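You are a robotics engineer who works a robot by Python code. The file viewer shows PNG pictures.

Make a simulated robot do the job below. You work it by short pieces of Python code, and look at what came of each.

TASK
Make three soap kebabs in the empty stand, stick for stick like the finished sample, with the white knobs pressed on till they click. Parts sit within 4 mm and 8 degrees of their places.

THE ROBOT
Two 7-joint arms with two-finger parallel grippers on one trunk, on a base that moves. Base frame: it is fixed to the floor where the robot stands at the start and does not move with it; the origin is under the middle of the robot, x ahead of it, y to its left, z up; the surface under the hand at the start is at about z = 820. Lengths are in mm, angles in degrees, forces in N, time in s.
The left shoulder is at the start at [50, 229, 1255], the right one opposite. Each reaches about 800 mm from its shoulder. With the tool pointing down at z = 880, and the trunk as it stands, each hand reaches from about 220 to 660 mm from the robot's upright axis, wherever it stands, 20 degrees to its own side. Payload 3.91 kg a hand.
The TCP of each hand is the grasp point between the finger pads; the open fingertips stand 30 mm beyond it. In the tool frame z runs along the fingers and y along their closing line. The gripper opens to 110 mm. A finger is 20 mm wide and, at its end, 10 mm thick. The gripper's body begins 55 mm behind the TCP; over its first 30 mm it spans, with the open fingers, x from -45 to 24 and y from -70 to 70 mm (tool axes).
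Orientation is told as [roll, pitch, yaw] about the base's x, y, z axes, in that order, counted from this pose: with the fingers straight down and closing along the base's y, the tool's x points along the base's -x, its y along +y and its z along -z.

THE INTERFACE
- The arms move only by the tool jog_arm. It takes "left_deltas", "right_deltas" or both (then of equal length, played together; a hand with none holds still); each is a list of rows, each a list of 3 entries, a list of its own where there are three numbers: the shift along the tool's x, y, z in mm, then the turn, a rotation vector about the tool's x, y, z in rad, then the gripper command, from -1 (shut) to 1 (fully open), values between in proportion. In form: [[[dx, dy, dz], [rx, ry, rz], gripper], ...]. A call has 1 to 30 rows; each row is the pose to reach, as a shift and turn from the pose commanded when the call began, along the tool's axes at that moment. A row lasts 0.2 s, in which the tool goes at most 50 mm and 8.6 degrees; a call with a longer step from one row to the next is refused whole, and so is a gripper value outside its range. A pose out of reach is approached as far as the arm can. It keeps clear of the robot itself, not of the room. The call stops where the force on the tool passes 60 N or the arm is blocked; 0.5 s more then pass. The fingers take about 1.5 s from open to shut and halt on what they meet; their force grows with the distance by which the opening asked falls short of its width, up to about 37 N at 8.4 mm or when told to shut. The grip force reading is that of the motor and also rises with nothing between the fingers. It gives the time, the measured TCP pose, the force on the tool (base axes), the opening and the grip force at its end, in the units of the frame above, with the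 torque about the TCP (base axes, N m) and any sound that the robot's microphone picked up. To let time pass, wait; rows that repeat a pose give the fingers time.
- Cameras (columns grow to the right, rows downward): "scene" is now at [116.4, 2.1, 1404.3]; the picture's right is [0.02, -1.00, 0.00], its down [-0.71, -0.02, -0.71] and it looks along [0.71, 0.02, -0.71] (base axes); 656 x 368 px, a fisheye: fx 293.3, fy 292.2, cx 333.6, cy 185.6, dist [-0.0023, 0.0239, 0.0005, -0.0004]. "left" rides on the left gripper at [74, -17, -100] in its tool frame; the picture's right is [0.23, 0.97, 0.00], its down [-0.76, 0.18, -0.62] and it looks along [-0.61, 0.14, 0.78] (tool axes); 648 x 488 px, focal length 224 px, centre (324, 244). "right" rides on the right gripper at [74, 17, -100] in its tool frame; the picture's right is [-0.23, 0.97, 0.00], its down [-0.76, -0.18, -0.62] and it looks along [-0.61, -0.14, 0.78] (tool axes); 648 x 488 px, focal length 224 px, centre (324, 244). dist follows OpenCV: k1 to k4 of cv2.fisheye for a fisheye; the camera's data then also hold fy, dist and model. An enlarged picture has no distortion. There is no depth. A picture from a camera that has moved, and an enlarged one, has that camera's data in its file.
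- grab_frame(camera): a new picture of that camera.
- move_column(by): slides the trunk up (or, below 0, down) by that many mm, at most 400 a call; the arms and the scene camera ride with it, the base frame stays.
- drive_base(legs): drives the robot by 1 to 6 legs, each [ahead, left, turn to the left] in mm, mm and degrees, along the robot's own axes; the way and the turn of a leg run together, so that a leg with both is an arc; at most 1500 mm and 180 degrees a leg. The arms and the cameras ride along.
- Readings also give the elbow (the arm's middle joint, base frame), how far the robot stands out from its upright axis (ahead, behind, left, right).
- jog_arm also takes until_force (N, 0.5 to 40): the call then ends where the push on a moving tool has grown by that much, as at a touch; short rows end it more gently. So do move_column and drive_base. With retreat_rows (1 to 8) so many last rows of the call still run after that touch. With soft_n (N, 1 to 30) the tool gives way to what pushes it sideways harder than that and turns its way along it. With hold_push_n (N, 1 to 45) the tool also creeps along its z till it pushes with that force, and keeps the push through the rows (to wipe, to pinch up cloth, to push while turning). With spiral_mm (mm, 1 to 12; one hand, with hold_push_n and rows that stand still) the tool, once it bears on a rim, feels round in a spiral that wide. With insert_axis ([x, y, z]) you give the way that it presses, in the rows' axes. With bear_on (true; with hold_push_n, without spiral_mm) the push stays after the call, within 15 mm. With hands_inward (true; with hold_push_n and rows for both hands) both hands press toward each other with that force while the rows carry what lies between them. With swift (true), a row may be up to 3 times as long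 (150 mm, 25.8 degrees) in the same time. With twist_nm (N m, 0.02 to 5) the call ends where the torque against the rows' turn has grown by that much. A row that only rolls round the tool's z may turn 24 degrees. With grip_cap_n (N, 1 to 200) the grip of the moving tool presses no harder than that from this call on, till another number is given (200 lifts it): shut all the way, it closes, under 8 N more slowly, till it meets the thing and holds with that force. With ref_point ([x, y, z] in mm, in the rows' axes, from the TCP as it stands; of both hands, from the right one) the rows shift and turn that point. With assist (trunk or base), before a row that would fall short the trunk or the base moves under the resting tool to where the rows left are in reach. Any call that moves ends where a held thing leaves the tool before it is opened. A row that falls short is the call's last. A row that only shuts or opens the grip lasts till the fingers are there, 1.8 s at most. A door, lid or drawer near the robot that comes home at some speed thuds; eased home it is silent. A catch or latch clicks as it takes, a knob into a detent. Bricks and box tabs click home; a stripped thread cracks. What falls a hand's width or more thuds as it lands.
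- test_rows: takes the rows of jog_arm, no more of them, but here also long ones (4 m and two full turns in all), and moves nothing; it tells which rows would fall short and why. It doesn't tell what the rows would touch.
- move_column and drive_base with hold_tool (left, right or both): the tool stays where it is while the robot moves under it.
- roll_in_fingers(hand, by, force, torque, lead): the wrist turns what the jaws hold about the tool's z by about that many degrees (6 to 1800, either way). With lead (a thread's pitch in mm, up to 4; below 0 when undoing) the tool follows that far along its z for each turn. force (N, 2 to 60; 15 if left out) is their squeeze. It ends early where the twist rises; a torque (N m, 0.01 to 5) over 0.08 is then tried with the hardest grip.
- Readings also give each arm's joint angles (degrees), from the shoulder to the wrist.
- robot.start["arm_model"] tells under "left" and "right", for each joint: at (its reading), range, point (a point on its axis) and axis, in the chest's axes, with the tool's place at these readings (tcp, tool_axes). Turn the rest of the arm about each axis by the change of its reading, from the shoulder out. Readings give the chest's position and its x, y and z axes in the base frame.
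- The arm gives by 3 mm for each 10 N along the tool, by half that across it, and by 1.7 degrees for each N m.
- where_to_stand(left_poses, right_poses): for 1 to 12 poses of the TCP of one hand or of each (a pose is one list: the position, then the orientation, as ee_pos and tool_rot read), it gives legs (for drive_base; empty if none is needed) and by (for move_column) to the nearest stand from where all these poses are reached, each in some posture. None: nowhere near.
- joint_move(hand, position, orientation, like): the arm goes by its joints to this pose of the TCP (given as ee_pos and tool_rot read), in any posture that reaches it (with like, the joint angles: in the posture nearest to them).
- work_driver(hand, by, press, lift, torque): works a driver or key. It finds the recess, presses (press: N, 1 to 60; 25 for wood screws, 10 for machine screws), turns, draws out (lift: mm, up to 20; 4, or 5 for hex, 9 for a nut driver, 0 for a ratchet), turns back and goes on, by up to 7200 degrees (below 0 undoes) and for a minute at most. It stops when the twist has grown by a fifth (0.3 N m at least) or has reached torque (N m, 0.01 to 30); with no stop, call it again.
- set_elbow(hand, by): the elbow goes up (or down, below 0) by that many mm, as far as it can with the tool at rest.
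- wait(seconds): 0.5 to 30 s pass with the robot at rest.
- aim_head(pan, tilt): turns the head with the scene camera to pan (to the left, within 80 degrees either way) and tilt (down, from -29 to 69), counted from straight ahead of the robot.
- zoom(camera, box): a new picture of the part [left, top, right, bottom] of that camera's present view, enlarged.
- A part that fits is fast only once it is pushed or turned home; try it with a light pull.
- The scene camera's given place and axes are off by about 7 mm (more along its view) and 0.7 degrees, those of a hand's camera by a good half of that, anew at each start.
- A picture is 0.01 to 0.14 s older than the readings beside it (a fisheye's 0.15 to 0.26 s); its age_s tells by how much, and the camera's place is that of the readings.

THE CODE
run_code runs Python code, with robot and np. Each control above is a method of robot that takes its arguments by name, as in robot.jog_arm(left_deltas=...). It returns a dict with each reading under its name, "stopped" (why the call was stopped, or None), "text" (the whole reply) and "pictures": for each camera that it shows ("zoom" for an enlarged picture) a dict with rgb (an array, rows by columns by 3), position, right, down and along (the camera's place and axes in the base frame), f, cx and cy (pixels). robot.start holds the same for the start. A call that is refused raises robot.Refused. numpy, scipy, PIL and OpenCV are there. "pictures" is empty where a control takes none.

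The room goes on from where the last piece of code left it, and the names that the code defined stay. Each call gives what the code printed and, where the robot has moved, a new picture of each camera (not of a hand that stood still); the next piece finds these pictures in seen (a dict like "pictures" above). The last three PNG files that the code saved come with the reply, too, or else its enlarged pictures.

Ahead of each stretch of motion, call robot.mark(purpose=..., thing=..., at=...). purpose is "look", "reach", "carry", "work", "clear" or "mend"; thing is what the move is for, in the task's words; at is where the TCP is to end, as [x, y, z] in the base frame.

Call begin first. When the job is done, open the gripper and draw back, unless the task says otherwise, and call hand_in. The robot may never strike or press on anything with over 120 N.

Request:
begin()

```text
The code runs in /workdir/runs/start0.
time_s: 0.0
left_ee_pos: [409.3, 172.9, 1100.2]
left_tool_rot: [0.0, 0.0, -0.1]
left_force: [-0.2, -0.9, 0.6]
left_ft_torque: [0.0, -0.01, -0.02]
left_grip_width: 109.8
left_grasp_force: 0.0
left_joint angles: [82.6, 45.7, -74.3, 114.2, 89.6, -101.5, 67.7]
left_elbow: [275.9, 438.1, 1228.7]
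right_ee_pos: [524.0, -261.3, 1000.5]
right_tool_rot: [0.0, 0.0, 0.0]
right_force: [0.3, -0.8, 0.3]
right_ft_torque: [-0.01, -0.02, 0.0]
right_grip_width: 110.0
right_grasp_force: 0.1
right_joint angles: [46.7, 27.7, -28.6, 84.3, 43.9, -115.1, 24.5]
right_elbow: [266.6, -363.7, 1073.0]
trunk travel left (down, up): [-475.0, 28.0]
robot x, y, heading: [0.1, 0.4, -0.1]
stands out: [569.0, 295.0, 503.0, 436.0]
chest position: [0.4, 0.4, 1254.9]
chest axes: [[1.0, 0.0, 0.0], [0.0, 1.0, 0.0], [0.0, 0.0, 1.0]]
head pan, tilt: [1.4, 44.9]
at 0 s; pictures: scene, right, left
```

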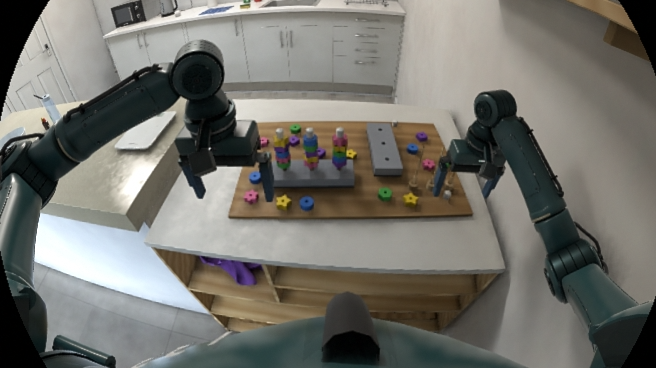

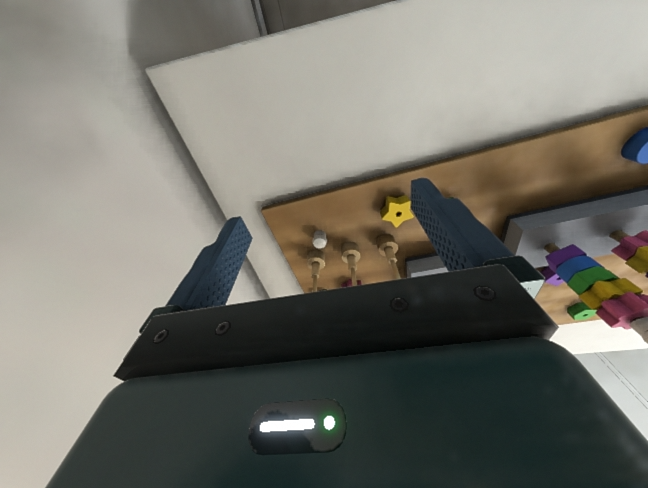

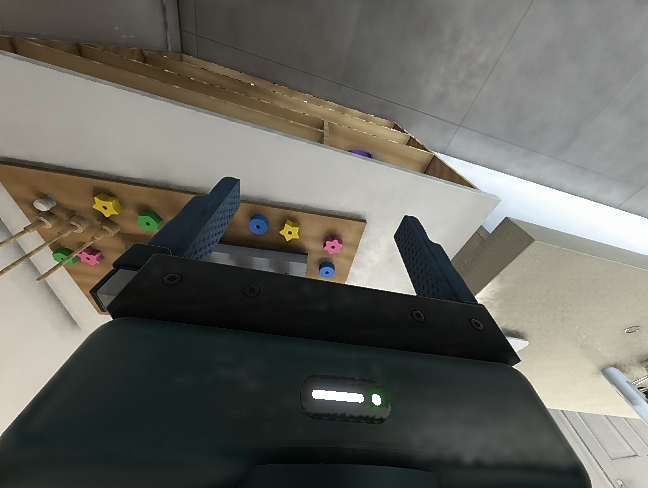

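```python
import json
print({k:(v if k not in('pictures','arm_model','text') else '...') for k,v in robot.start.items()})
print(robot.start['arm_model'])
for k,p in robot.start['pictures'].items(): print(k,{a:b for a,b in p.items() if a!='rgb'})
z1=robot.zoom(camera='scene',box=[220,105,370,225])
z2=robot.zoom(camera='scene',box=[345,105,495,225])
z3=robot.zoom(camera='scene',box=[265,115,365,190])
for z in (z1,z2,z3):
    p=z['pictures']['zoom'];print(p['rgb'].shape,{a:b for a,b in p.items() if a!='rgb'})
```

```text
{'stopped': None, 'text': '...', 'time_s': 0.0, 'left_ee_pos': [409.3, 172.9, 1100.2], 'left_tool_rot': [0.0, 0.0, -0.1], 'left_force': [-0.2, -0.9, 0.6], 'left_ft_torque': [0.0, -0.01, -0.02], 'left_grip_width': 109.8, 'left_grasp_force': 0.0, 'left_joint angles': [82.6, 45.7, -74.3, 114.2, 89.6, -101.5, 67.7], 'left_elbow': [275.9, 438.1, 1228.7], 'right_ee_pos': [524.0, -261.3, 1000.5], 'right_tool_rot': [0.0, 0.0, 0.0], 'right_force': [0.3, -0.8, 0.3], 'right_ft_torque': [-0.01, -0.02, 0.0], 'right_grip_width': 110.0, 'right_grasp_force': 0.1, 'right_joint angles': [46.7, 27.7, -28.6, 84.3, 43.9, -115.1, 24.5], 'right_elbow': [266.6, -363.7, 1073.0], 'trunk travel left (down, up)': [-475.0, 28.0], 'robot x, y, heading': [0.1, 0.4, -0.1], 'stands out': [569.0, 295.0, 503.0, 436.0], 'chest position': [0.4, 0.4, 1254.9], 'chest axes': [[1.0, 0.0, 0.0], [0.0, 1.0, 0.0], [0.0, 0.0, 1.0]], 'head pan, tilt': [1.4, 44.9], 'pictures': '...', 'arm_model': '...'}
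{'left': {'at': [82.64, 45.74, -74.33, 114.18, 89.56, -101.55, 67.73], 'range': [[-66.0, 170.0], [-23.0, 147.0], [-147.0, 147.0], [2.0, 144.0], [-164.0, 164.0], [-115.0, 115.0], [-172.0, 172.0]], 'point': [[50.0, 164.6, 0.0], [50.0, 229.0, 0.0], [114.4, 295.6, -8.3], [278.9, 437.6, -24.1], [333.2, 358.1, -5.0], [409.0, 173.2, 35.9], [409.0, 173.2, -19.1]], 'axis': [[0.0, -1.0, 0.0], [0.128, 0.0, 0.9918], [-0.6921, -0.7162, 0.0894], [0.0686, -0.1885, -0.9797], [-0.3719, 0.9064, -0.2005], [-0.9252, -0.3795, 0.0005], [0.0003, 0.0004, 1.0]], 'slides': [False, False, False, False, False, False, False], 'tcp': [409.0, 173.2, -154.1], 'tool_axes': [[-1.0, -0.0007, 0.0003], [-0.0007, 1.0, -0.0004], [-0.0003, -0.0004, -1.0]]}, 'right': {'at': [46.68, 27.67, -28.57, 84.3, 43.87, -115.07, 24.48], 'range': [[-66.0, 170.0], [-23.0, 147.0], [-147.0, 147.0], [2.0, 144.0], [-164.0, 164.0], [-115.0, 115.0], [-172.0, 172.0]], 'point': [[50.0, -164.6, 0.0], [50.0, -229.0, 0.0], [109.9, -272.2, -56.5], [265.0, -364.5, -178.6], [355.5, -338.5, -151.0], [523.6, -262.0, -64.6], [523.6, -262.0, -119.6]], 'axis': [[0.0, -1.0, 0.0], [-0.6861, 0.0, -0.7275], [0.6443, -0.4643, -0.6076], [0.0314, -0.7778, 0.6277], [0.8243, 0.3753, 0.4238], [0.4144, -0.9101, 0.0], [0.0, 0.0, -1.0]], 'slides': [False, False, False, False, False, False, False], 'tcp': [523.6, -261.9, -254.6], 'tool_axes': [[-1.0, -0.0001, 0.0], [-0.0001, 1.0, 0.0], [0.0, 0.0, -1.0]]}}
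scene {'position': array([ 116.4,    2.1, 1404.3]), 'right': array([ 0.0237, -0.9997,  0.    ]), 'down': array([-0.706 , -0.0168, -0.708 ]), 'along': array([ 0.7078,  0.0168, -0.7062]), 'f': 293.3, 'cx': 333.6, 'cy': 185.6, 'fy': 292.2, 'dist': array([-0.0023,  0.0239,  0.0005, -0.0004]), 'model': 'fisheye', 'age_s': 0.2}
right {'position': array([ 450.3, -244. , 1100.4]), 'right': array([2.274e-01, 9.738e-01, 5.000e-04]), 'down': array([ 0.7629, -0.1785,  0.6213]), 'along': array([ 0.6051, -0.1408, -0.7836]), 'f': 224.1, 'cx': 324.0, 'cy': 244.0, 'age_s': 0.03}
left {'position': array([ 336.1,  155.5, 1201.8]), 'right': array([-2.296e-01,  9.733e-01, -7.000e-04]), 'down': array([0.7613, 0.18  , 0.6229]), 'along': array([ 0.6064,  0.1425, -0.7823]), 'f': 224.1, 'cx': 324.0, 'cy': 244.0, 'age_s': 0.021}
(656, 656, 3) {'position': array([ 116.4,    2.1, 1404.3]), 'right': array([ 0.0237, -0.9997,  0.    ]), 'down': array([-0.706 , -0.0168, -0.708 ]), 'along': array([ 0.7078,  0.0168, -0.7062]), 'f': 1198.6, 'cx': 502.2, 'cy': 421.0, 'age_s': 0.2}
(656, 656, 3) {'position': array([ 116.4,    2.1, 1404.3]), 'right': array([ 0.0237, -0.9997,  0.    ]), 'down': array([-0.706 , -0.0168, -0.708 ]), 'along': array([ 0.7078,  0.0168, -0.7062]), 'f': 1109.8, 'cx': -43.3, 'cy': 419.3, 'age_s': 0.2}
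(656, 656, 3) {'position': array([ 116.4,    2.1, 1404.3]), 'right': array([ 0.0237, -0.9997,  0.    ]), 'down': array([-0.706 , -0.0168, -0.708 ]), 'along': array([ 0.7078,  0.0168, -0.7062]), 'f': 1861.0, 'cx': 452.1, 'cy': 547.3, 'age_s': 0.2}
at 0 s; pictures: 002_zoom.png, 003_zoom.png, 004_zoom.png
```

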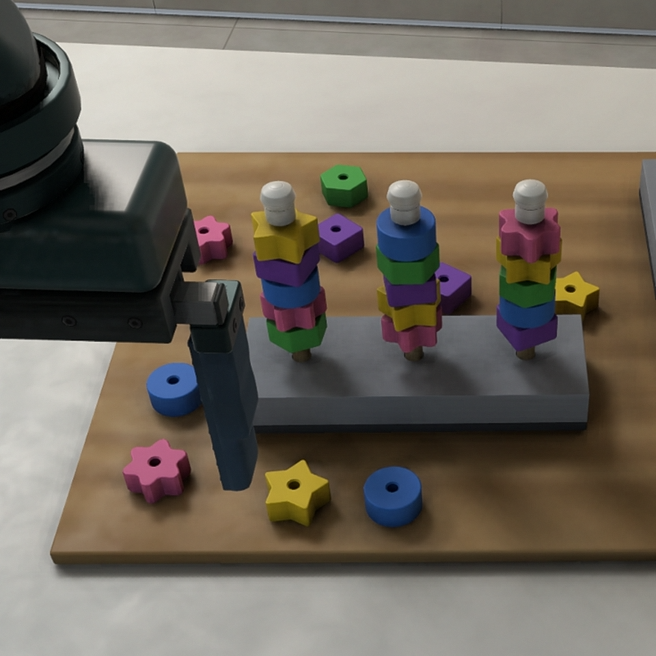

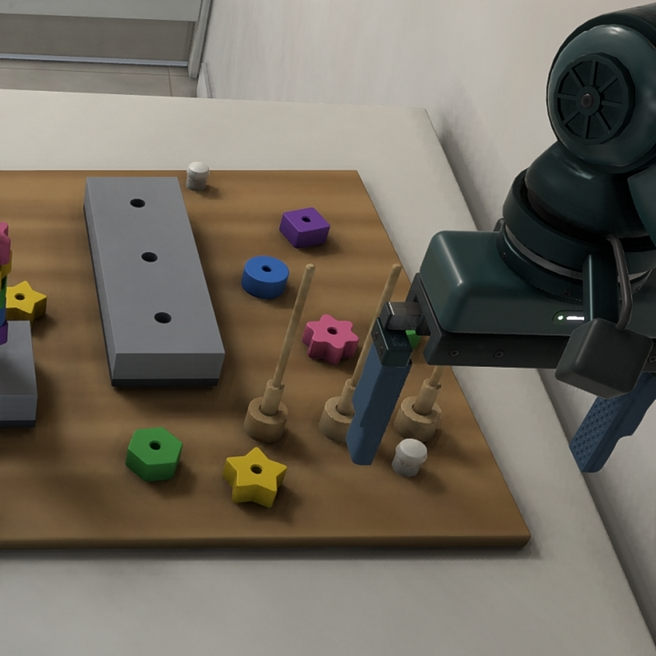

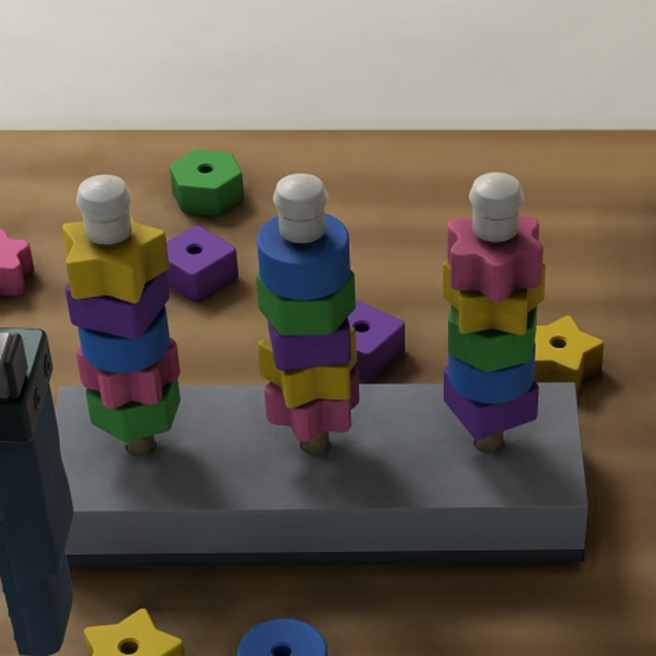

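```python
from PIL import Image
import cv2
Z={}
def zm(name,box,cam='scene'):
    p=robot.zoom(camera=cam,box=box)['pictures']['zoom']; Z[name]=p; return p
zm('a',[260,120,320,180]); zm('b',[300,120,360,180]); zm('c',[400,130,470,210])
```

```text
at 0 s; pictures: 005_zoom.png, 006_zoom.png, 007_zoom.png
```

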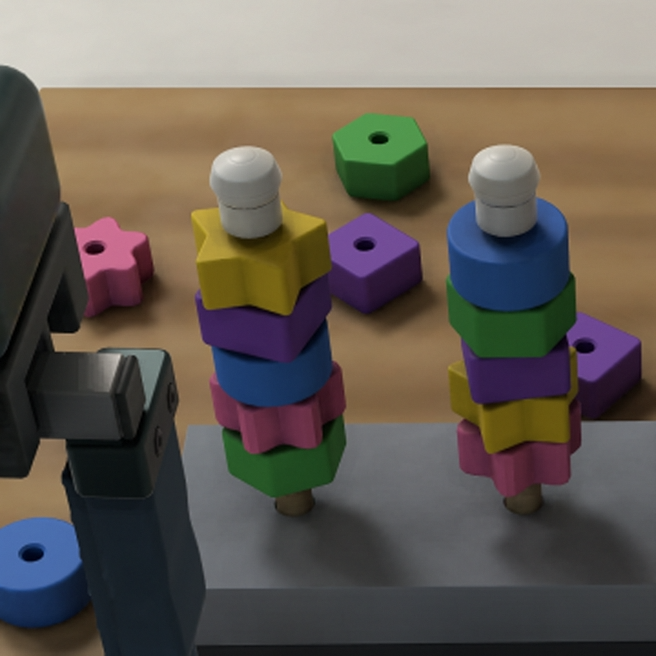

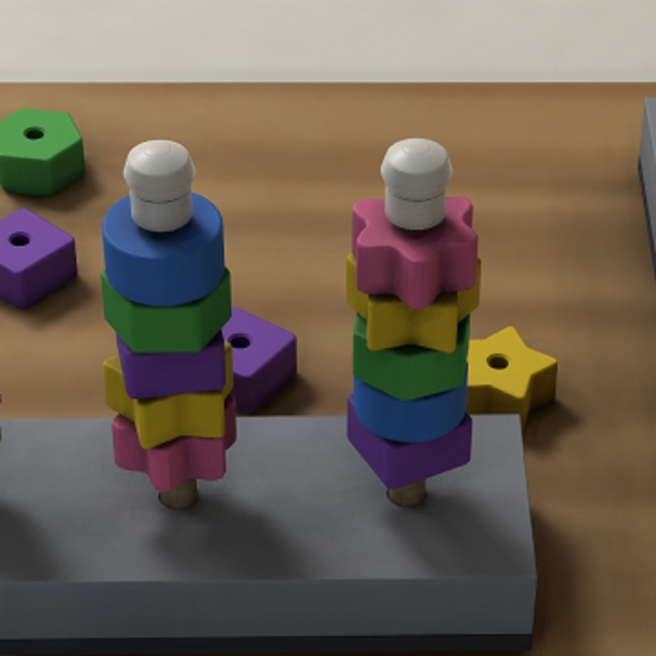

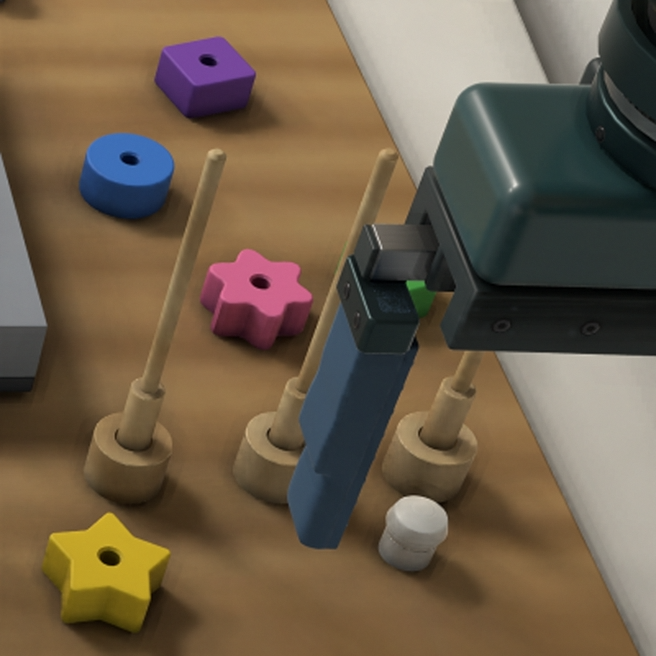

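```python
zm('d',[355,115,425,185]); zm('e',[280,180,440,300],'right'); zm('f',[0,180,170,300],'left')
```

```text
at 0 s; pictures: 008_zoom.png, 009_zoom.png, 010_zoom.png
```

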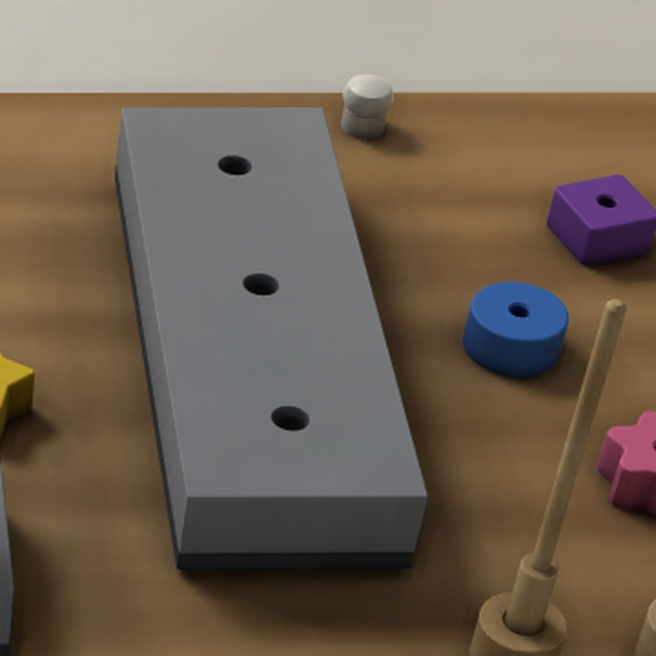

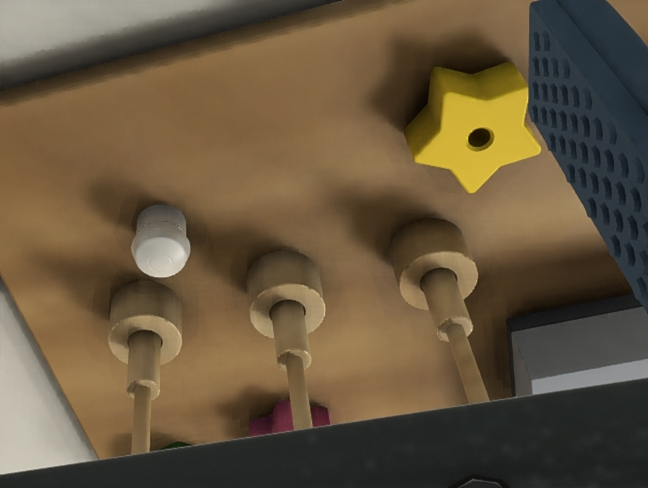

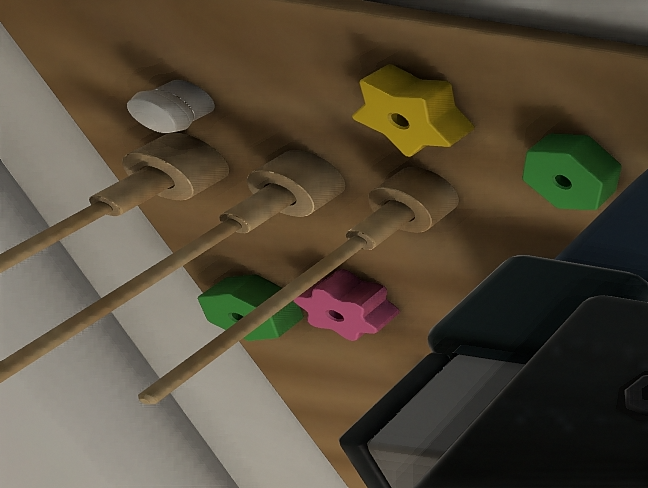

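```python
from scipy.spatial.transform import Rotation as Rot
from scipy.optimize import least_squares
def ray(p,u,v):
    if p.get('model')=='fisheye':
        K=np.array([[p['f'],0,p['cx']],[0,p['fy'],p['cy']],[0,0,1.]])
        x,y=cv2.fisheye.undistortPoints(np.array([[[u,v]]],float),K,np.array(p['dist'],float))[0,0]
    else: x,y=(u-p['cx'])/p['f'],(v-p['cy'])/p['f']
    d=np.array(p['right'])*x+np.array(p['down'])*y+np.array(p['along']); return np.array(p['position'],float),d/np.linalg.norm(d)
def atz(p,u,v,z):
    o,d=ray(p,u,v); return o+d*(z-o[2])/d[2]
def proj(p,P):
    q=np.array(P,float)-p['position']; x,y,w=q@p['right'],q@p['down'],q@p['along']
    if p.get('model')=='fisheye':
        r=np.hypot(x,y);t=np.arctan2(r,w);k=p['dist'];td=t*(1+k[0]*t**2+k[1]*t**4+k[2]*t**6+k[3]*t**8)
        return np.array([p['cx']+p['f']*td*x/r,p['cy']+p['fy']*td*y/r]).T
    return np.array([p['cx']+p['f']*x/w,p['cy']+p['f']*y/w]).T
def tri(*obs):
    A=np.zeros((3,3));b=np.zeros(3);rs=[]
    for p,u,v in obs:
        o,d=ray(p,u,v);M=np.eye(3)-np.outer(d,d);A+=M;b+=M@o;rs.append((o,M))
    X=np.linalg.solve(A,b);return X.round(1),[round(float(np.linalg.norm(M@(X-o))),1) for o,M in rs]
np.set_printoptions(suppress=True,precision=2,linewidth=160)
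c,e,f,d=Z['c'],Z['e'],Z['f'],Z['d']
print('star hole',tri((c,109,557),(e,480,139),(f,399,121)))
print('pink hole',tri((c,259,282),(f,336,316)))
print('stick1 tip',tri((c,216,155),(f,146,399)))
print('stick1 collar',tri((c,148,390),(e,455,328),(f,359,240)))
print('stick2 collar',tri((c,299,387),(e,294,358),(f,234,223)))
print('stick3 collar',tri((c,459,390),(e,143,389),(f,104,205)))
print('holder1 top',tri((c,132,440),(e,440,280),(f,399,208)))
print('holder3 top',tri((c,435,440),(e,145,339),(f,160,178)))
print('knob top',tri((c,417,513),(e,160,258),(f,148,112)))
Z['z1']=z1['pictures']['zoom'];Z['z2']=z2['pictures']['zoom'];Z['z3']=z3['pictures']['zoom']
S0=robot.start['pictures']
print('board corner',tri((Z['z2'],530,538),(S0['right'],262,208)))
print('board corner L',tri((Z['z1'],51,552),(S0['left'],366,221)))
print('table corner',tri((S0['scene'],505,268),(S0['right'],146,68)))
zm('g',[200,190,380,310],'left');zm('h',[500,200,648,340],'right')
```

```text
star hole (array([ 621.9, -184.4,  849.2]), [6.2, 3.2, 3.4])
pink hole (array([ 783.6, -275.3,  838. ]), [3.6, 3.6])
stick1 tip (array([ 687.8, -209.4,  972.1]), [3.1, 3.1])
stick1 collar (array([ 677.7, -201.6,  875.4]), [6.1, 3.3, 3.1])
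stick2 collar (array([ 681.6, -256.5,  873.7]), [5.9, 3.5, 2.5])
stick3 collar (array([ 685.3, -313.2,  871.9]), [5.0, 2.9, 2.1])
holder1 top (array([ 676.6, -200.9,  851. ]), [6.6, 3.1, 3.7])
holder3 top (array([ 686.1, -312.9,  845.9]), [5.2, 3.7, 1.7])
knob top (array([ 644.5, -295.7,  849.6]), [5.8, 2.4, 3.5])
board corner (array([ 564.5, -347.2,  860.4]), [0.5, 0.5])
board corner L (array([511.3, 258.4, 902.2]), [6.6, 6.6])
table corner (array([ 414.3, -403.4,  836.6]), [0.9, 0.9])
at 0 s; pictures: 011_zoom.png, 012_zoom.png
```

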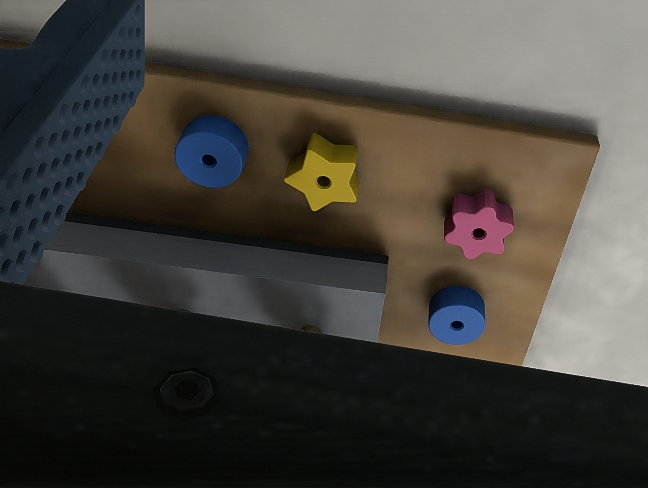

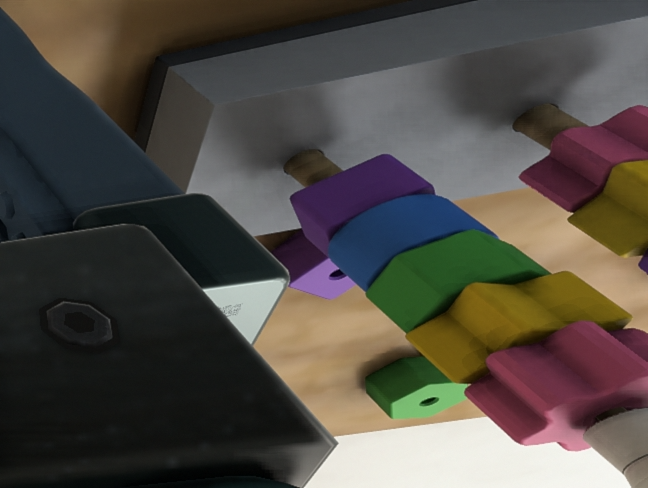

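```python
z1p,z2p=Z['z1'],Z['z2']
for n,(p,u,v) in dict(pinkLfar=(z1p,204,230),greenfar=(z1p,343,177),purp1=(z1p,336,229),purp2=(z1p,443,279),starmid=(z1p,570,289),blueL=(z1p,173,380),pinkLn=(z1p,154,462),starL=(z1p,293,485),blueN=(z1p,391,488),
  greenN=(z2p,155,446),starR=(z2p,255,469),pinkR=(z2p,331,331),blueR=(z2p,266,268),purpR=(z2p,305,219),knobF=(z2p,198,168),knobN=(z2p,410,448)).items():
    print(n,atz(p,u,v,845))
for n,(u,v) in dict(h1=(290,418),h2=(260,284),h3=(234,165),c1=(187,497),c2=(427,495),c3=(323,108),c4=(123,108)).items(): print(n,atz(d,u,v,860))
for n,(u,v) in dict(s1=(141,447),s2=(314,445),s3=(488,443),c1=(586,505),c2=(577,383),c3=(59,386)).items(): print(n,atz(Z['z3'],u,v,860))
for u,v in [(146,243),(505,268),(457,109),(180,100)]: print('table',atz(S0['scene'],u,v,820))
for p,u,v in [(z1p,51,552),(z2p,530,538),(z2p,358,170),(z1p,180,153)]: print('board',atz(p,u,v,828))
print(robot.where_to_stand(right_poses=[[900,-100,900,0,0,0]]))
print(robot.where_to_stand(right_poses=[[800,-100,900,0,0,0]]))
zm('i',[130,60,300,230]);zm('j',[420,60,656,300]);zm('k',[100,190,560,368])
```

```text
pinkLfar [884.03 254.89 845.  ]
greenfar [960.59 154.35 845.  ]
purp1 [887.82 151.28 845.  ]
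purp2 [826.64  63.36 845.  ]
starmid [816.95 -31.64 845.  ]
blueL [711.34 241.53 845.  ]
pinkLn [634.62 236.91 845.  ]
starL [617.04 145.22 845.  ]
blueN [615.97  83.55 845.  ]
greenN [ 653.9  -123.36  845.  ]
starR [ 633.75 -189.4   845.  ]
pinkR [ 780.78 -272.47  845.  ]
blueR [ 860.07 -235.98  845.  ]
purpR [ 931.21 -282.1   845.  ]
knobF [1010.67 -199.49  845.  ]
knobN [ 656.18 -300.48  845.  ]
h1 [ 775.73 -139.81  860.  ]
h2 [ 852.81 -137.04  860.  ]
h3 [ 930.08 -134.51  860.  ]
c1 [ 733.55 -100.89  860.  ]
c2 [ 736.47 -181.38  860.  ]
c3 [ 971.48 -174.08  860.  ]
c4 [969.57 -93.47 860.  ]
s1 [720.87 152.69 860.  ]
s2 [723.97  77.07 860.  ]
s3 [727.1    0.84 860.  ]
c1 [688.66 -41.08 860.  ]
c2 [768.96 -39.17 860.  ]
c3 [761.27 195.75 860.  ]
table [470.38 515.9  820.  ]
table [ 422.84 -414.13  820.  ]
table [1183.5  -504.28  820.  ]
table [1270.17  769.31  820.  ]
board [573.65 289.88 828.  ]
board [ 591.44 -367.46  828.  ]
board [1037.96 -356.97  828.  ]
board [1020.23  306.39  828.  ]
{'stopped': None, 'text': 'legs: None\nby: None', 'legs': None, 'by': None, 'pictures': {}}
{'stopped': None, 'text': 'legs: [[75.0, 0.0, 0.0], [0.0, 0.0, 60.0]]\nby: -100.0', 'legs': [[75.0, 0.0, 0.0], [0.0, 0.0, 60.0]], 'by': -100.0, 'pictures': {}}
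at 0 s; pictures: scene, 015_zoom.png, 016_zoom.png, 017_zoom.png
```

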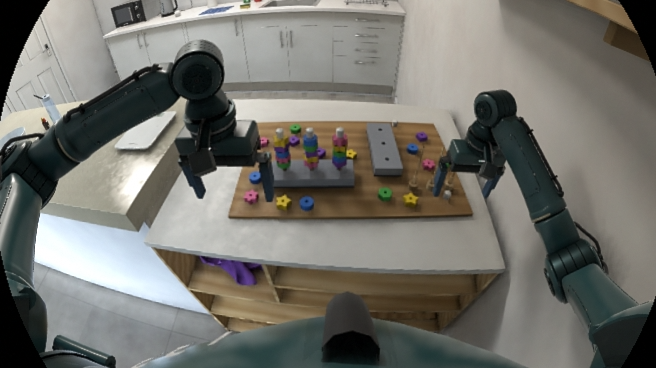

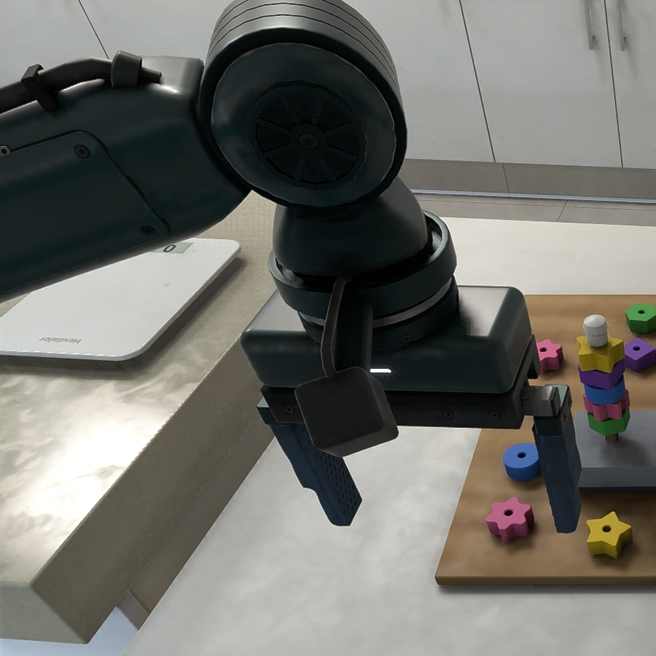

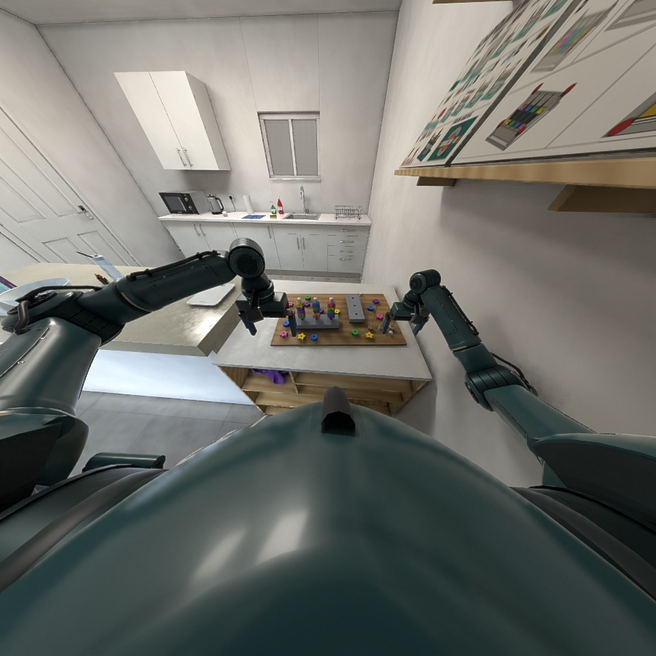

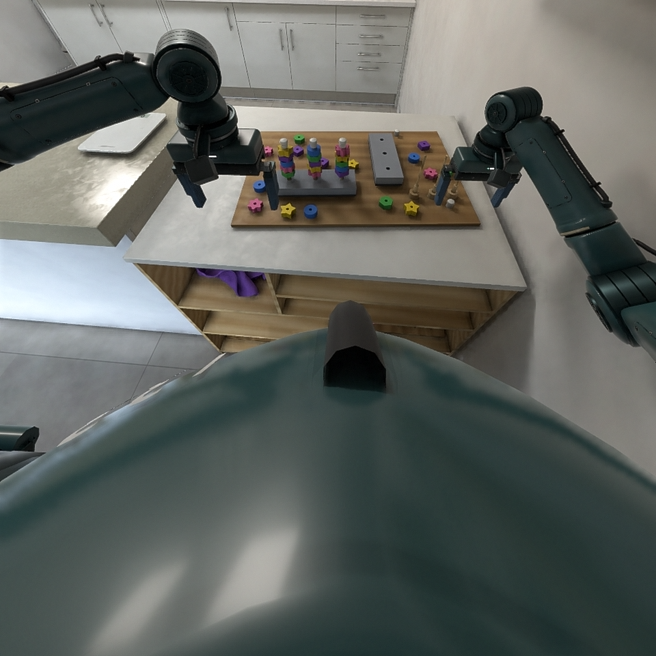

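```python
import time
for x in (650,700,750,780,810,840,870):
    t=time.time()
    r=robot.where_to_stand(left_poses=[[x,229,900,0,0,0]],right_poses=[[x,-229,900,0,0,0]])
    print(x,r['legs'],r['by'],round(time.time()-t,1))
```

```text
650 [[75.0, 0.0, 0.0]] -200.0 0.6
700 [[75.0, 0.0, 0.0]] -100.0 0.6
750 None None 0.6
780 None None 0.5
810 None None 0.5
840 None None 0.6
870 None None 0.5
at 0 s; pictures: scene
```

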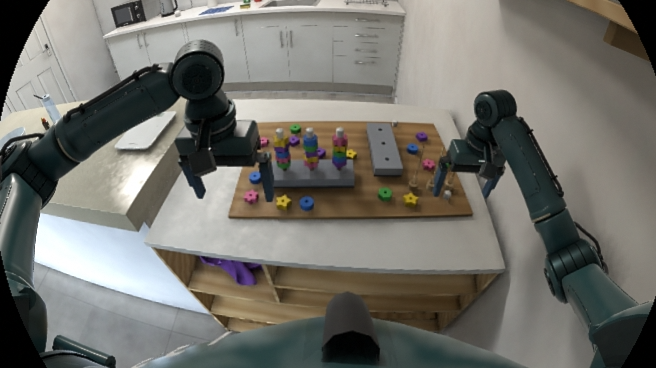

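```python
zm('l',[0,0,648,250],'left');zm('m',[0,0,648,250],'right');zm('n',[120,230,520,368])
for P in ([1010,-199,850],[930,-135,900],[960,154,850],[931,-282,850]):
  for o in ([0,-45,0],[0,-60,0],[0,45,180],[0,60,180],[0,-45,180]):
    r=robot.where_to_stand(right_poses=[P+o]) if P[1]<0 else robot.where_to_stand(left_poses=[P+o])
    print(P,o,r['legs'],r['by'])
```

```text
[1010, -199, 850] [0, -45, 0] [[75.0, -75.0, 0.0], [0.0, 0.0, 60.0]] -300.0
[1010, -199, 850] [0, -60, 0] [[75.0, -75.0, 0.0], [0.0, 0.0, 60.0]] -300.0
[1010, -199, 850] [0, 45, 180] [[75.0, -75.0, 0.0], [0.0, 0.0, 60.0]] -300.0
[1010, -199, 850] [0, 60, 180] [[75.0, -75.0, 0.0], [0.0, 0.0, 60.0]] -300.0
[1010, -199, 850] [0, -45, 180] None None
[930, -135, 900] [0, -45, 0] [[75.0, -75.0, 0.0], [0.0, 0.0, 60.0]] -200.0
[930, -135, 900] [0, -60, 0] [[75.0, 0.0, 0.0], [0.0, 0.0, 60.0]] -200.0
[930, -135, 900] [0, 45, 180] [[75.0, -75.0, 0.0], [0.0, 0.0, 60.0]] -200.0
[930, -135, 900] [0, 60, 180] [[75.0, 0.0, 0.0], [0.0, 0.0, 60.0]] -200.0
[930, -135, 900] [0, -45, 180] None None
[960, 154, 850] [0, -45, 0] [[75.0, 75.0, 0.0], [0.0, 0.0, -60.0]] -200.0
[960, 154, 850] [0, -60, 0] [[75.0, 75.0, 0.0], [0.0, 0.0, -60.0]] -300.0
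[960, 154, 850] [0, 45, 180] [[75.0, 75.0, 0.0], [0.0, 0.0, -60.0]] -200.0
[960, 154, 850] [0, 60, 180] [[75.0, 75.0, 0.0], [0.0, 0.0, -60.0]] -300.0
[960, 154, 850] [0, -45, 180] None None
[931, -282, 850] [0, -45, 0] [[75.0, -75.0, 0.0], [0.0, 0.0, 60.0]] -200.0
[931, -282, 850] [0, -60, 0] [[75.0, -75.0, 0.0], [0.0, 0.0, 60.0]] -300.0
[931, -282, 850] [0, 45, 180] [[75.0, -75.0, 0.0], [0.0, 0.0, 60.0]] -200.0
[931, -282, 850] [0, 60, 180] [[75.0, -75.0, 0.0], [0.0, 0.0, 60.0]] -300.0
[931, -282, 850] [0, -45, 180] None None
at 0 s; pictures: scene, 027_zoom.png, 028_zoom.png, 029_zoom.png
```

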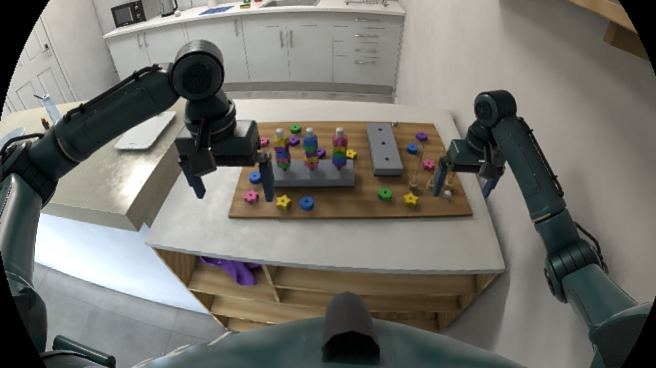

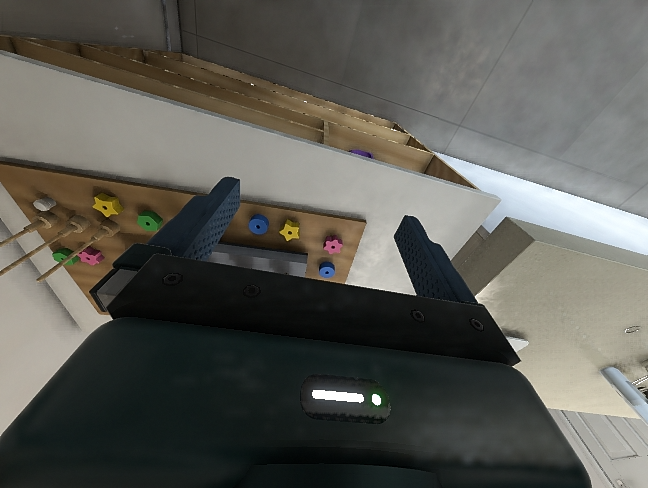

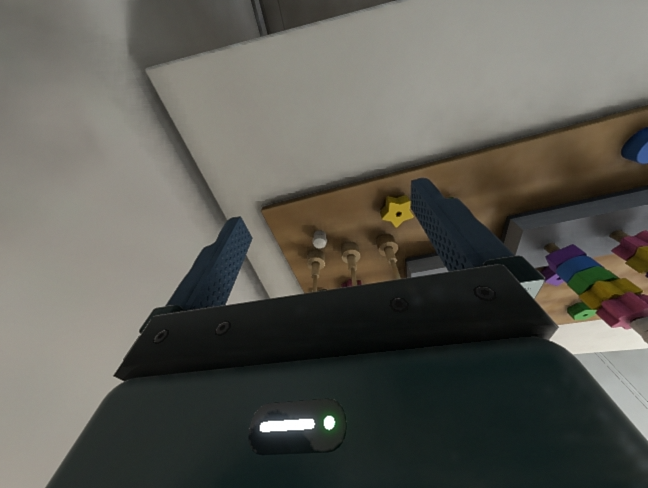

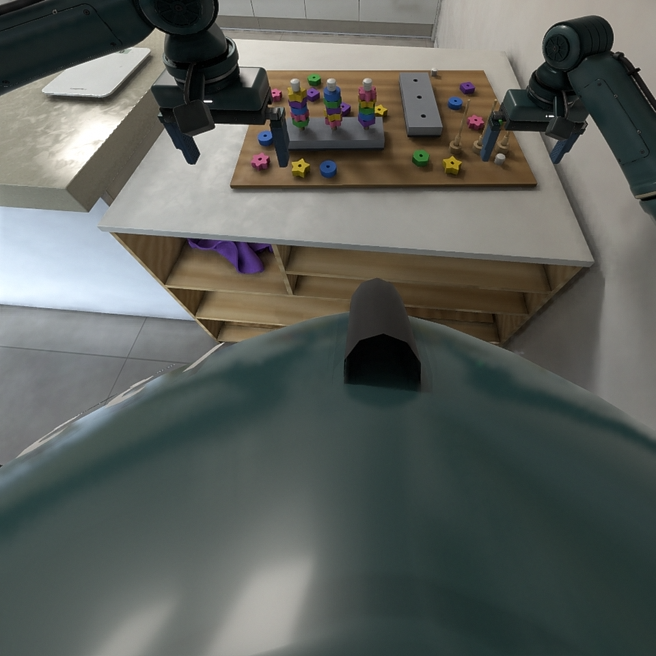

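```python
L0,R0,C0=S0['left'],S0['right'],S0['scene']
print('table FL',tri((C0,146,243),(L0,501,199)), atz(L0,501,199,820))
print('table edge L cam',[atz(L0,u,v,820) for u,v in [(0,55),(250,127),(490,196)]])
print('table edge R cam',[atz(R0,u,v,820) for u,v in [(146,68),(380,3),(270,300)]])
print('shelf foot',tri((Z['n'],218,342),(L0,395,122)),atz(L0,395,122,0),atz(L0,180,55,0))
print('counter corner',tri((C0,145,222),(L0,511,217)),tri((Z['i'],35,583),(L0,535,240)))
for P in ([0,0,0],[200,0,0],[295,0,0],[200,0,250],[295,0,250],[200,200,250],[150,200,300]): print(P,proj(L0,P))
for P in ([300,900,1100],[200,1100,1100],[200,1300,1100],[0,1500,1100],[-900,0,1100],[-1200,300,1100]):
    r=robot.where_to_stand(left_poses=[P+[0,0,0]]);print(P,r['legs'],r['by'])
for x in (800,850,900,950,1000):
    r=robot.where_to_stand(left_poses=[[x,229,1255,0,-90,0]],right_poses=[[x,-229,1255,0,-90,0]]);print(x,r['legs'],r['by'])
```

```text
table FL (array([430.1, 457.8, 887.2]), [0.7, 0.7]) [450.56 523.49 820.  ]
table edge L cam [array([ 422.68, -258.4 ,  820.  ]), array([434.28,  61.41, 820.  ]), array([449.97, 499.24, 820.  ])]
table edge R cam [array([ 411.79, -414.65,  820.  ]), array([ 419.68, -187.11,  820.  ]), array([ 780.88, -431.41,  820.  ])]
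shelf foot (array([447.9, 475.5, 167.3]), [5.5, 5.5]) [463.83 533.59   0.  ] [ 438.95 -428.05    0.  ]
counter corner (array([419.5, 396. , 984. ]), [2.5, 2.5]) (array([454.9, 486.2, 957.6]), [4.0, 4.0])
[0, 0, 0] [300.99 -79.96]
[200, 0, 0] [292.01   7.9 ]
[295, 0, 0] [288.6   41.28]
[200, 0, 250] [282.17  -9.72]
[295, 0, 250] [278.62  34.47]
[200, 200, 250] [349.22  13.17]
[150, 200, 300] [356.43 -16.18]
[300, 900, 1100] [[75.0, 225.0, 0.0]] 0.0
[200, 1100, 1100] [[0.0, 450.0, 0.0]] 0.0
[200, 1300, 1100] [[75.0, 600.0, 0.0]] 0.0
[0, 1500, 1100] [[0.0, 825.0, 0.0]] 0.0
[-900, 0, 1100] [[-300.0, 0.0, 0.0], [0.0, 0.0, 60.0]] 0.0
[-1200, 300, 1100] None None
800 [[75.0, 0.0, 0.0]] 0.0
850 [[75.0, 0.0, 0.0]] 0.0
900 None None
950 None None
1000 None None
at 0 s; pictures: scene
```

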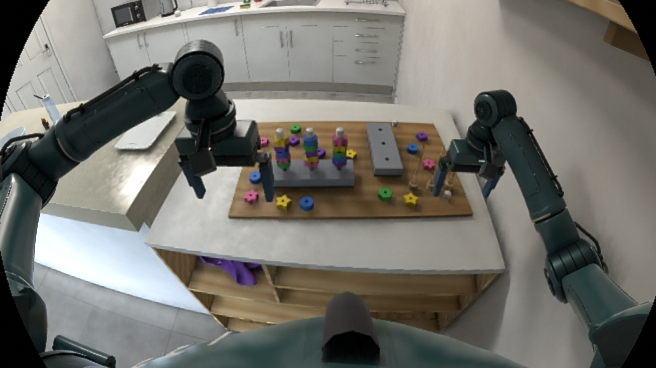

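```python
R0m=np.diag([-1.,1,-1])
def rpy2R(o): return Rot.from_euler('xyz',o,degrees=True).as_matrix()@R0m
def R2rpy(R): return Rot.from_matrix(R@R0m).as_euler('xyz',degrees=True)
def Rz(a): return Rot.from_euler('z',a,degrees=True).as_matrix()
def probe(bx,by,h,r=770):
    L=[];Rr=[]
    for sgn,lst in((1,L),(-1,Rr)):
        for a in (0,45,90,120):
            dirv=Rz(h+sgn*a)@[1,0,0]
            P=np.array([bx,by,1255])+Rz(h)@[50,sgn*229,0]+r*dirv
            lst.append([*map(float,P),0,-80,float(((h+sgn*a)+180)%360-180)])
    q=robot.where_to_stand(left_poses=L,right_poses=Rr);return q['legs'],q['by']
for h in (0,15,30,45,60,75,90):
    print(h,[(bx,probe(bx,0,h)) for bx in (0,75,150)])
print('wall',atz(L0,172,10,0),atz(L0,176,45,0),atz(R0,262,5,0),atz(R0,268,33,0))
zm('o',[100,0,300,100],'left');zm('p',[130,0,330,100],'right')
```

```text
0 [(0, (None, None)), (75, (None, None)), (150, (None, None))]
15 [(0, (None, None)), (75, (None, None)), (150, (None, None))]
30 [(0, (None, None)), (75, (None, None)), (150, (None, None))]
45 [(0, (None, None)), (75, (None, None)), (150, (None, None))]
60 [(0, (None, None)), (75, (None, None)), (150, (None, None))]
75 [(0, (None, None)), (75, (None, None)), (150, (None, None))]
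90 [(0, (None, None)), (75, (None, None)), (150, (None, None))]
wall [ 308.58 -436.58    0.  ] [ 409.92 -438.77    0.  ] [ 243.79 -411.26    0.  ] [ 313.6  -417.72    0.  ]
at 0 s; pictures: scene, 084_zoom.png, 085_zoom.png
```

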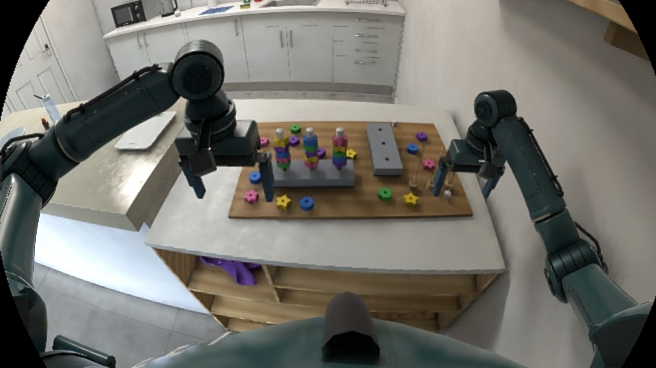

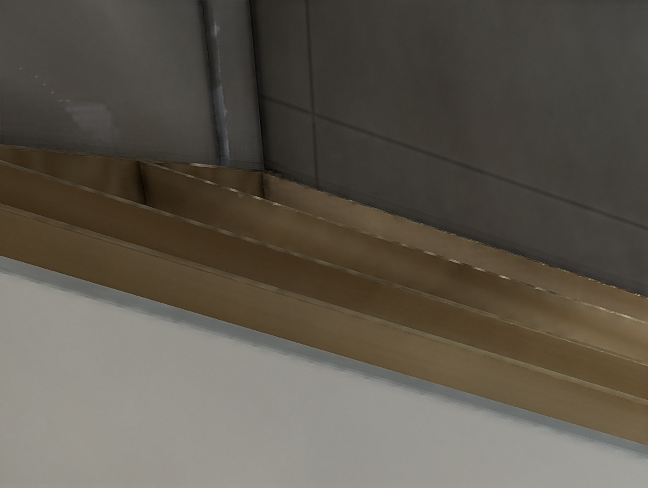

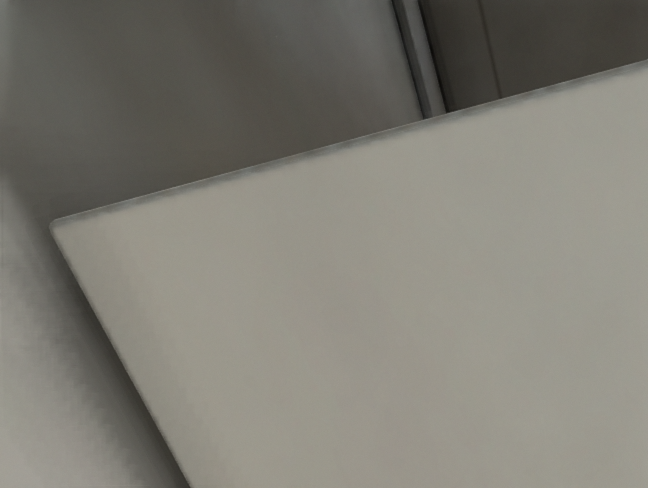

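```python
def probe(bx,by,h,r=735,As=(0,50)):
    L=[];Rr=[]
    for sgn,lst in((1,L),(-1,Rr)):
        for a in As:
            dirv=Rz(h+sgn*a)@[1,0,0]
            P=np.array([bx,by,1255])+Rz(h)@[50,sgn*229,0]+r*dirv
            lst.append([*map(float,P),0,-80,float(((h+sgn*a)+180)%360-180)])
    q=robot.where_to_stand(left_poses=L,right_poses=Rr);return q['legs'],q['by']
for h in (0,30,60,90):
    print(h,[(bx,probe(bx,0,h)) for bx in (0,75,150)])
for h in (0,30,60,90):
    print(h,[(by,probe(0,by,h,As=(0,50))) for by in (-75,-150,-225)])
```

```text
0 [(0, ([[75.0, 0.0, 0.0]], 0.0)), (75, ([[75.0, 0.0, 0.0]], 0.0)), (150, (None, None))]
30 [(0, ([[75.0, 75.0, 0.0], [0.0, 0.0, 30.0]], 0.0)), (75, ([[75.0, 75.0, 0.0], [0.0, 0.0, 30.0]], 0.0)), (150, (None, None))]
60 [(0, ([[75.0, 150.0, 0.0], [0.0, 0.0, 60.0]], 0.0)), (75, ([[75.0, 75.0, 0.0], [0.0, 0.0, 60.0]], 0.0)), (150, (None, None))]
90 [(0, ([[0.0, 150.0, 0.0], [0.0, 0.0, 90.0]], 0.0)), (75, ([[75.0, 150.0, 0.0], [0.0, 0.0, 90.0]], 0.0)), (150, ([[75.0, 300.0, 0.0], [0.0, 0.0, 90.0]], 0.0))]
0 [(-75, ([[75.0, -75.0, 0.0]], 0.0)), (-150, ([[75.0, -75.0, 0.0]], 0.0)), (-225, (None, None))]
30 [(-75, ([[75.0, 0.0, 0.0], [0.0, 0.0, 30.0]], 0.0)), (-150, ([[75.0, -75.0, 0.0], [0.0, 0.0, 30.0]], 0.0)), (-225, ([[75.0, -75.0, 0.0], [0.0, 0.0, 30.0]], 0.0))]
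60 [(-75, ([[75.0, 75.0, 0.0], [0.0, 0.0, 60.0]], 0.0)), (-150, ([[75.0, 0.0, 0.0], [0.0, 0.0, 60.0]], 0.0)), (-225, ([[75.0, 0.0, 0.0], [0.0, 0.0, 60.0]], 0.0))]
90 [(-75, ([[0.0, 75.0, 0.0], [0.0, 0.0, 90.0]], 0.0)), (-150, ([[0.0, 0.0, 90.0]], 0.0)), (-225, ([[0.0, 0.0, 90.0]], 0.0))]
at 0 s; pictures: scene
```

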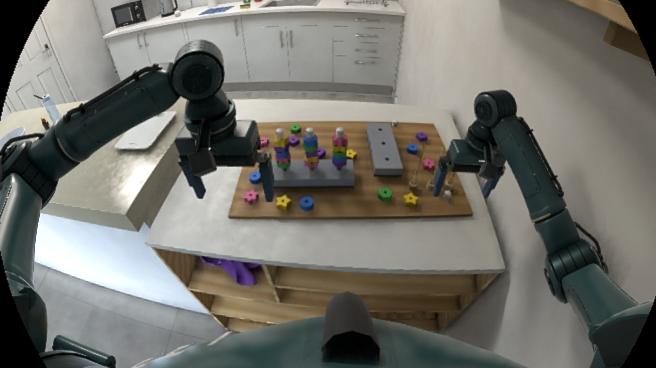

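```python
AM=robot.start['arm_model']
def fk(q,side='right'):
    m=AM[side];R=np.eye(3);t=np.zeros(3);pts=[];axs=[]
    for i in range(7):
        a=np.array(m['axis'][i],float);a/=np.linalg.norm(a);p=np.array(m['point'][i],float)
        pts.append(R@p+t);axs.append(R@a)
        th=np.radians(q[i]-m['at'][i]);K=np.array([[0,-a[2],a[1]],[a[2],0,-a[0]],[-a[1],a[0],0]])
        Ri=np.eye(3)+np.sin(th)*K+(1-np.cos(th))*K@K
        t=R@(p-Ri@p)+t;R=R@Ri
    return R@np.array(m['tcp'])+t,R@np.array(m['tool_axes']).T,np.array(pts),np.array(axs)
print(fk([0,0,0,0,0,0,0]))
for e_ in (2,10,20,30,40,60,90,144):
    P,R,pts,_=fk([0,0,0,e_,0,0,0]);print(e_,np.linalg.norm(pts[5]-pts[1]))
def box(x,y,z): return np.array([[a,b,c] for a in x for b in y for c in z],float)
E=[(i,j) for i in range(8) for j in range(i) if bin(i^j).count('1')==1]
def drawbox(im,p,pts,col=(255,0,0)):
    uv=proj(p,pts)
    for i,j in E: cv2.line(im,tuple(int(round(a)) for a in uv[i]),tuple(int(round(a)) for a in uv[j]),col,1,cv2.LINE_AA)
zm('gr',[425,80,545,200])
for nm,side,sg in (('i','left',-1),('gr','right',1)):
    p=Z[nm];im=np.ascontiguousarray(p['rgb']).copy()
    T=np.array(robot.start[side+'_ee_pos']);R=rpy2R(robot.start[side+'_tool_rot'])
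    for b,col in ((box((-45,24),(-70,70),(-85,-55)),(255,0,0)),(box((-10,10),(55,65),(-55,30)),(255,255,0)),(box((-10,10),(-65,-55),(-55,30)),(255,255,0)),(box((70,110),(sg*0,sg*40),(-135,-95)),(0,255,0)),(box((-45,45),(-45,45),(-235,-145)),(255,0,255))):
        drawbox(im,p,T+b@R.T,col)
    Image.fromarray(im).save(f'ov_{nm}.png')
```

```text
(array([  49.9 , -228.89, -799.93]), array([[-1., -0., -0.],
       [-0.,  1.,  0.],
       [ 0.,  0., -1.]]), array([[  50.  , -164.6 ,    0.  ],
       [  50.  , -229.  ,    0.  ],
       [  49.99, -229.02,  -92.99],
       [  69.99, -229.03, -309.97],
       [  49.96, -228.97, -406.03],
       [  49.93, -229.  , -609.93],
       [  49.92, -229.  , -664.93]]), array([[ 0., -1.,  0.],
       [-1.,  0.,  0.],
       [-0.,  0., -1.],
       [-0., -1., -0.],
       [-0.,  0., -1.],
       [-0., -1., -0.],
       [-0.,  0., -1.]]))
2 610.5357061768162
10 611.0998001375957
20 607.6203879281032
30 599.5178859496657
40 586.854011533453
60 548.2620401467184
90 459.6590211152411
144 226.767828367157
at 0 s; pictures: ov_i.png, ov_gr.png
```

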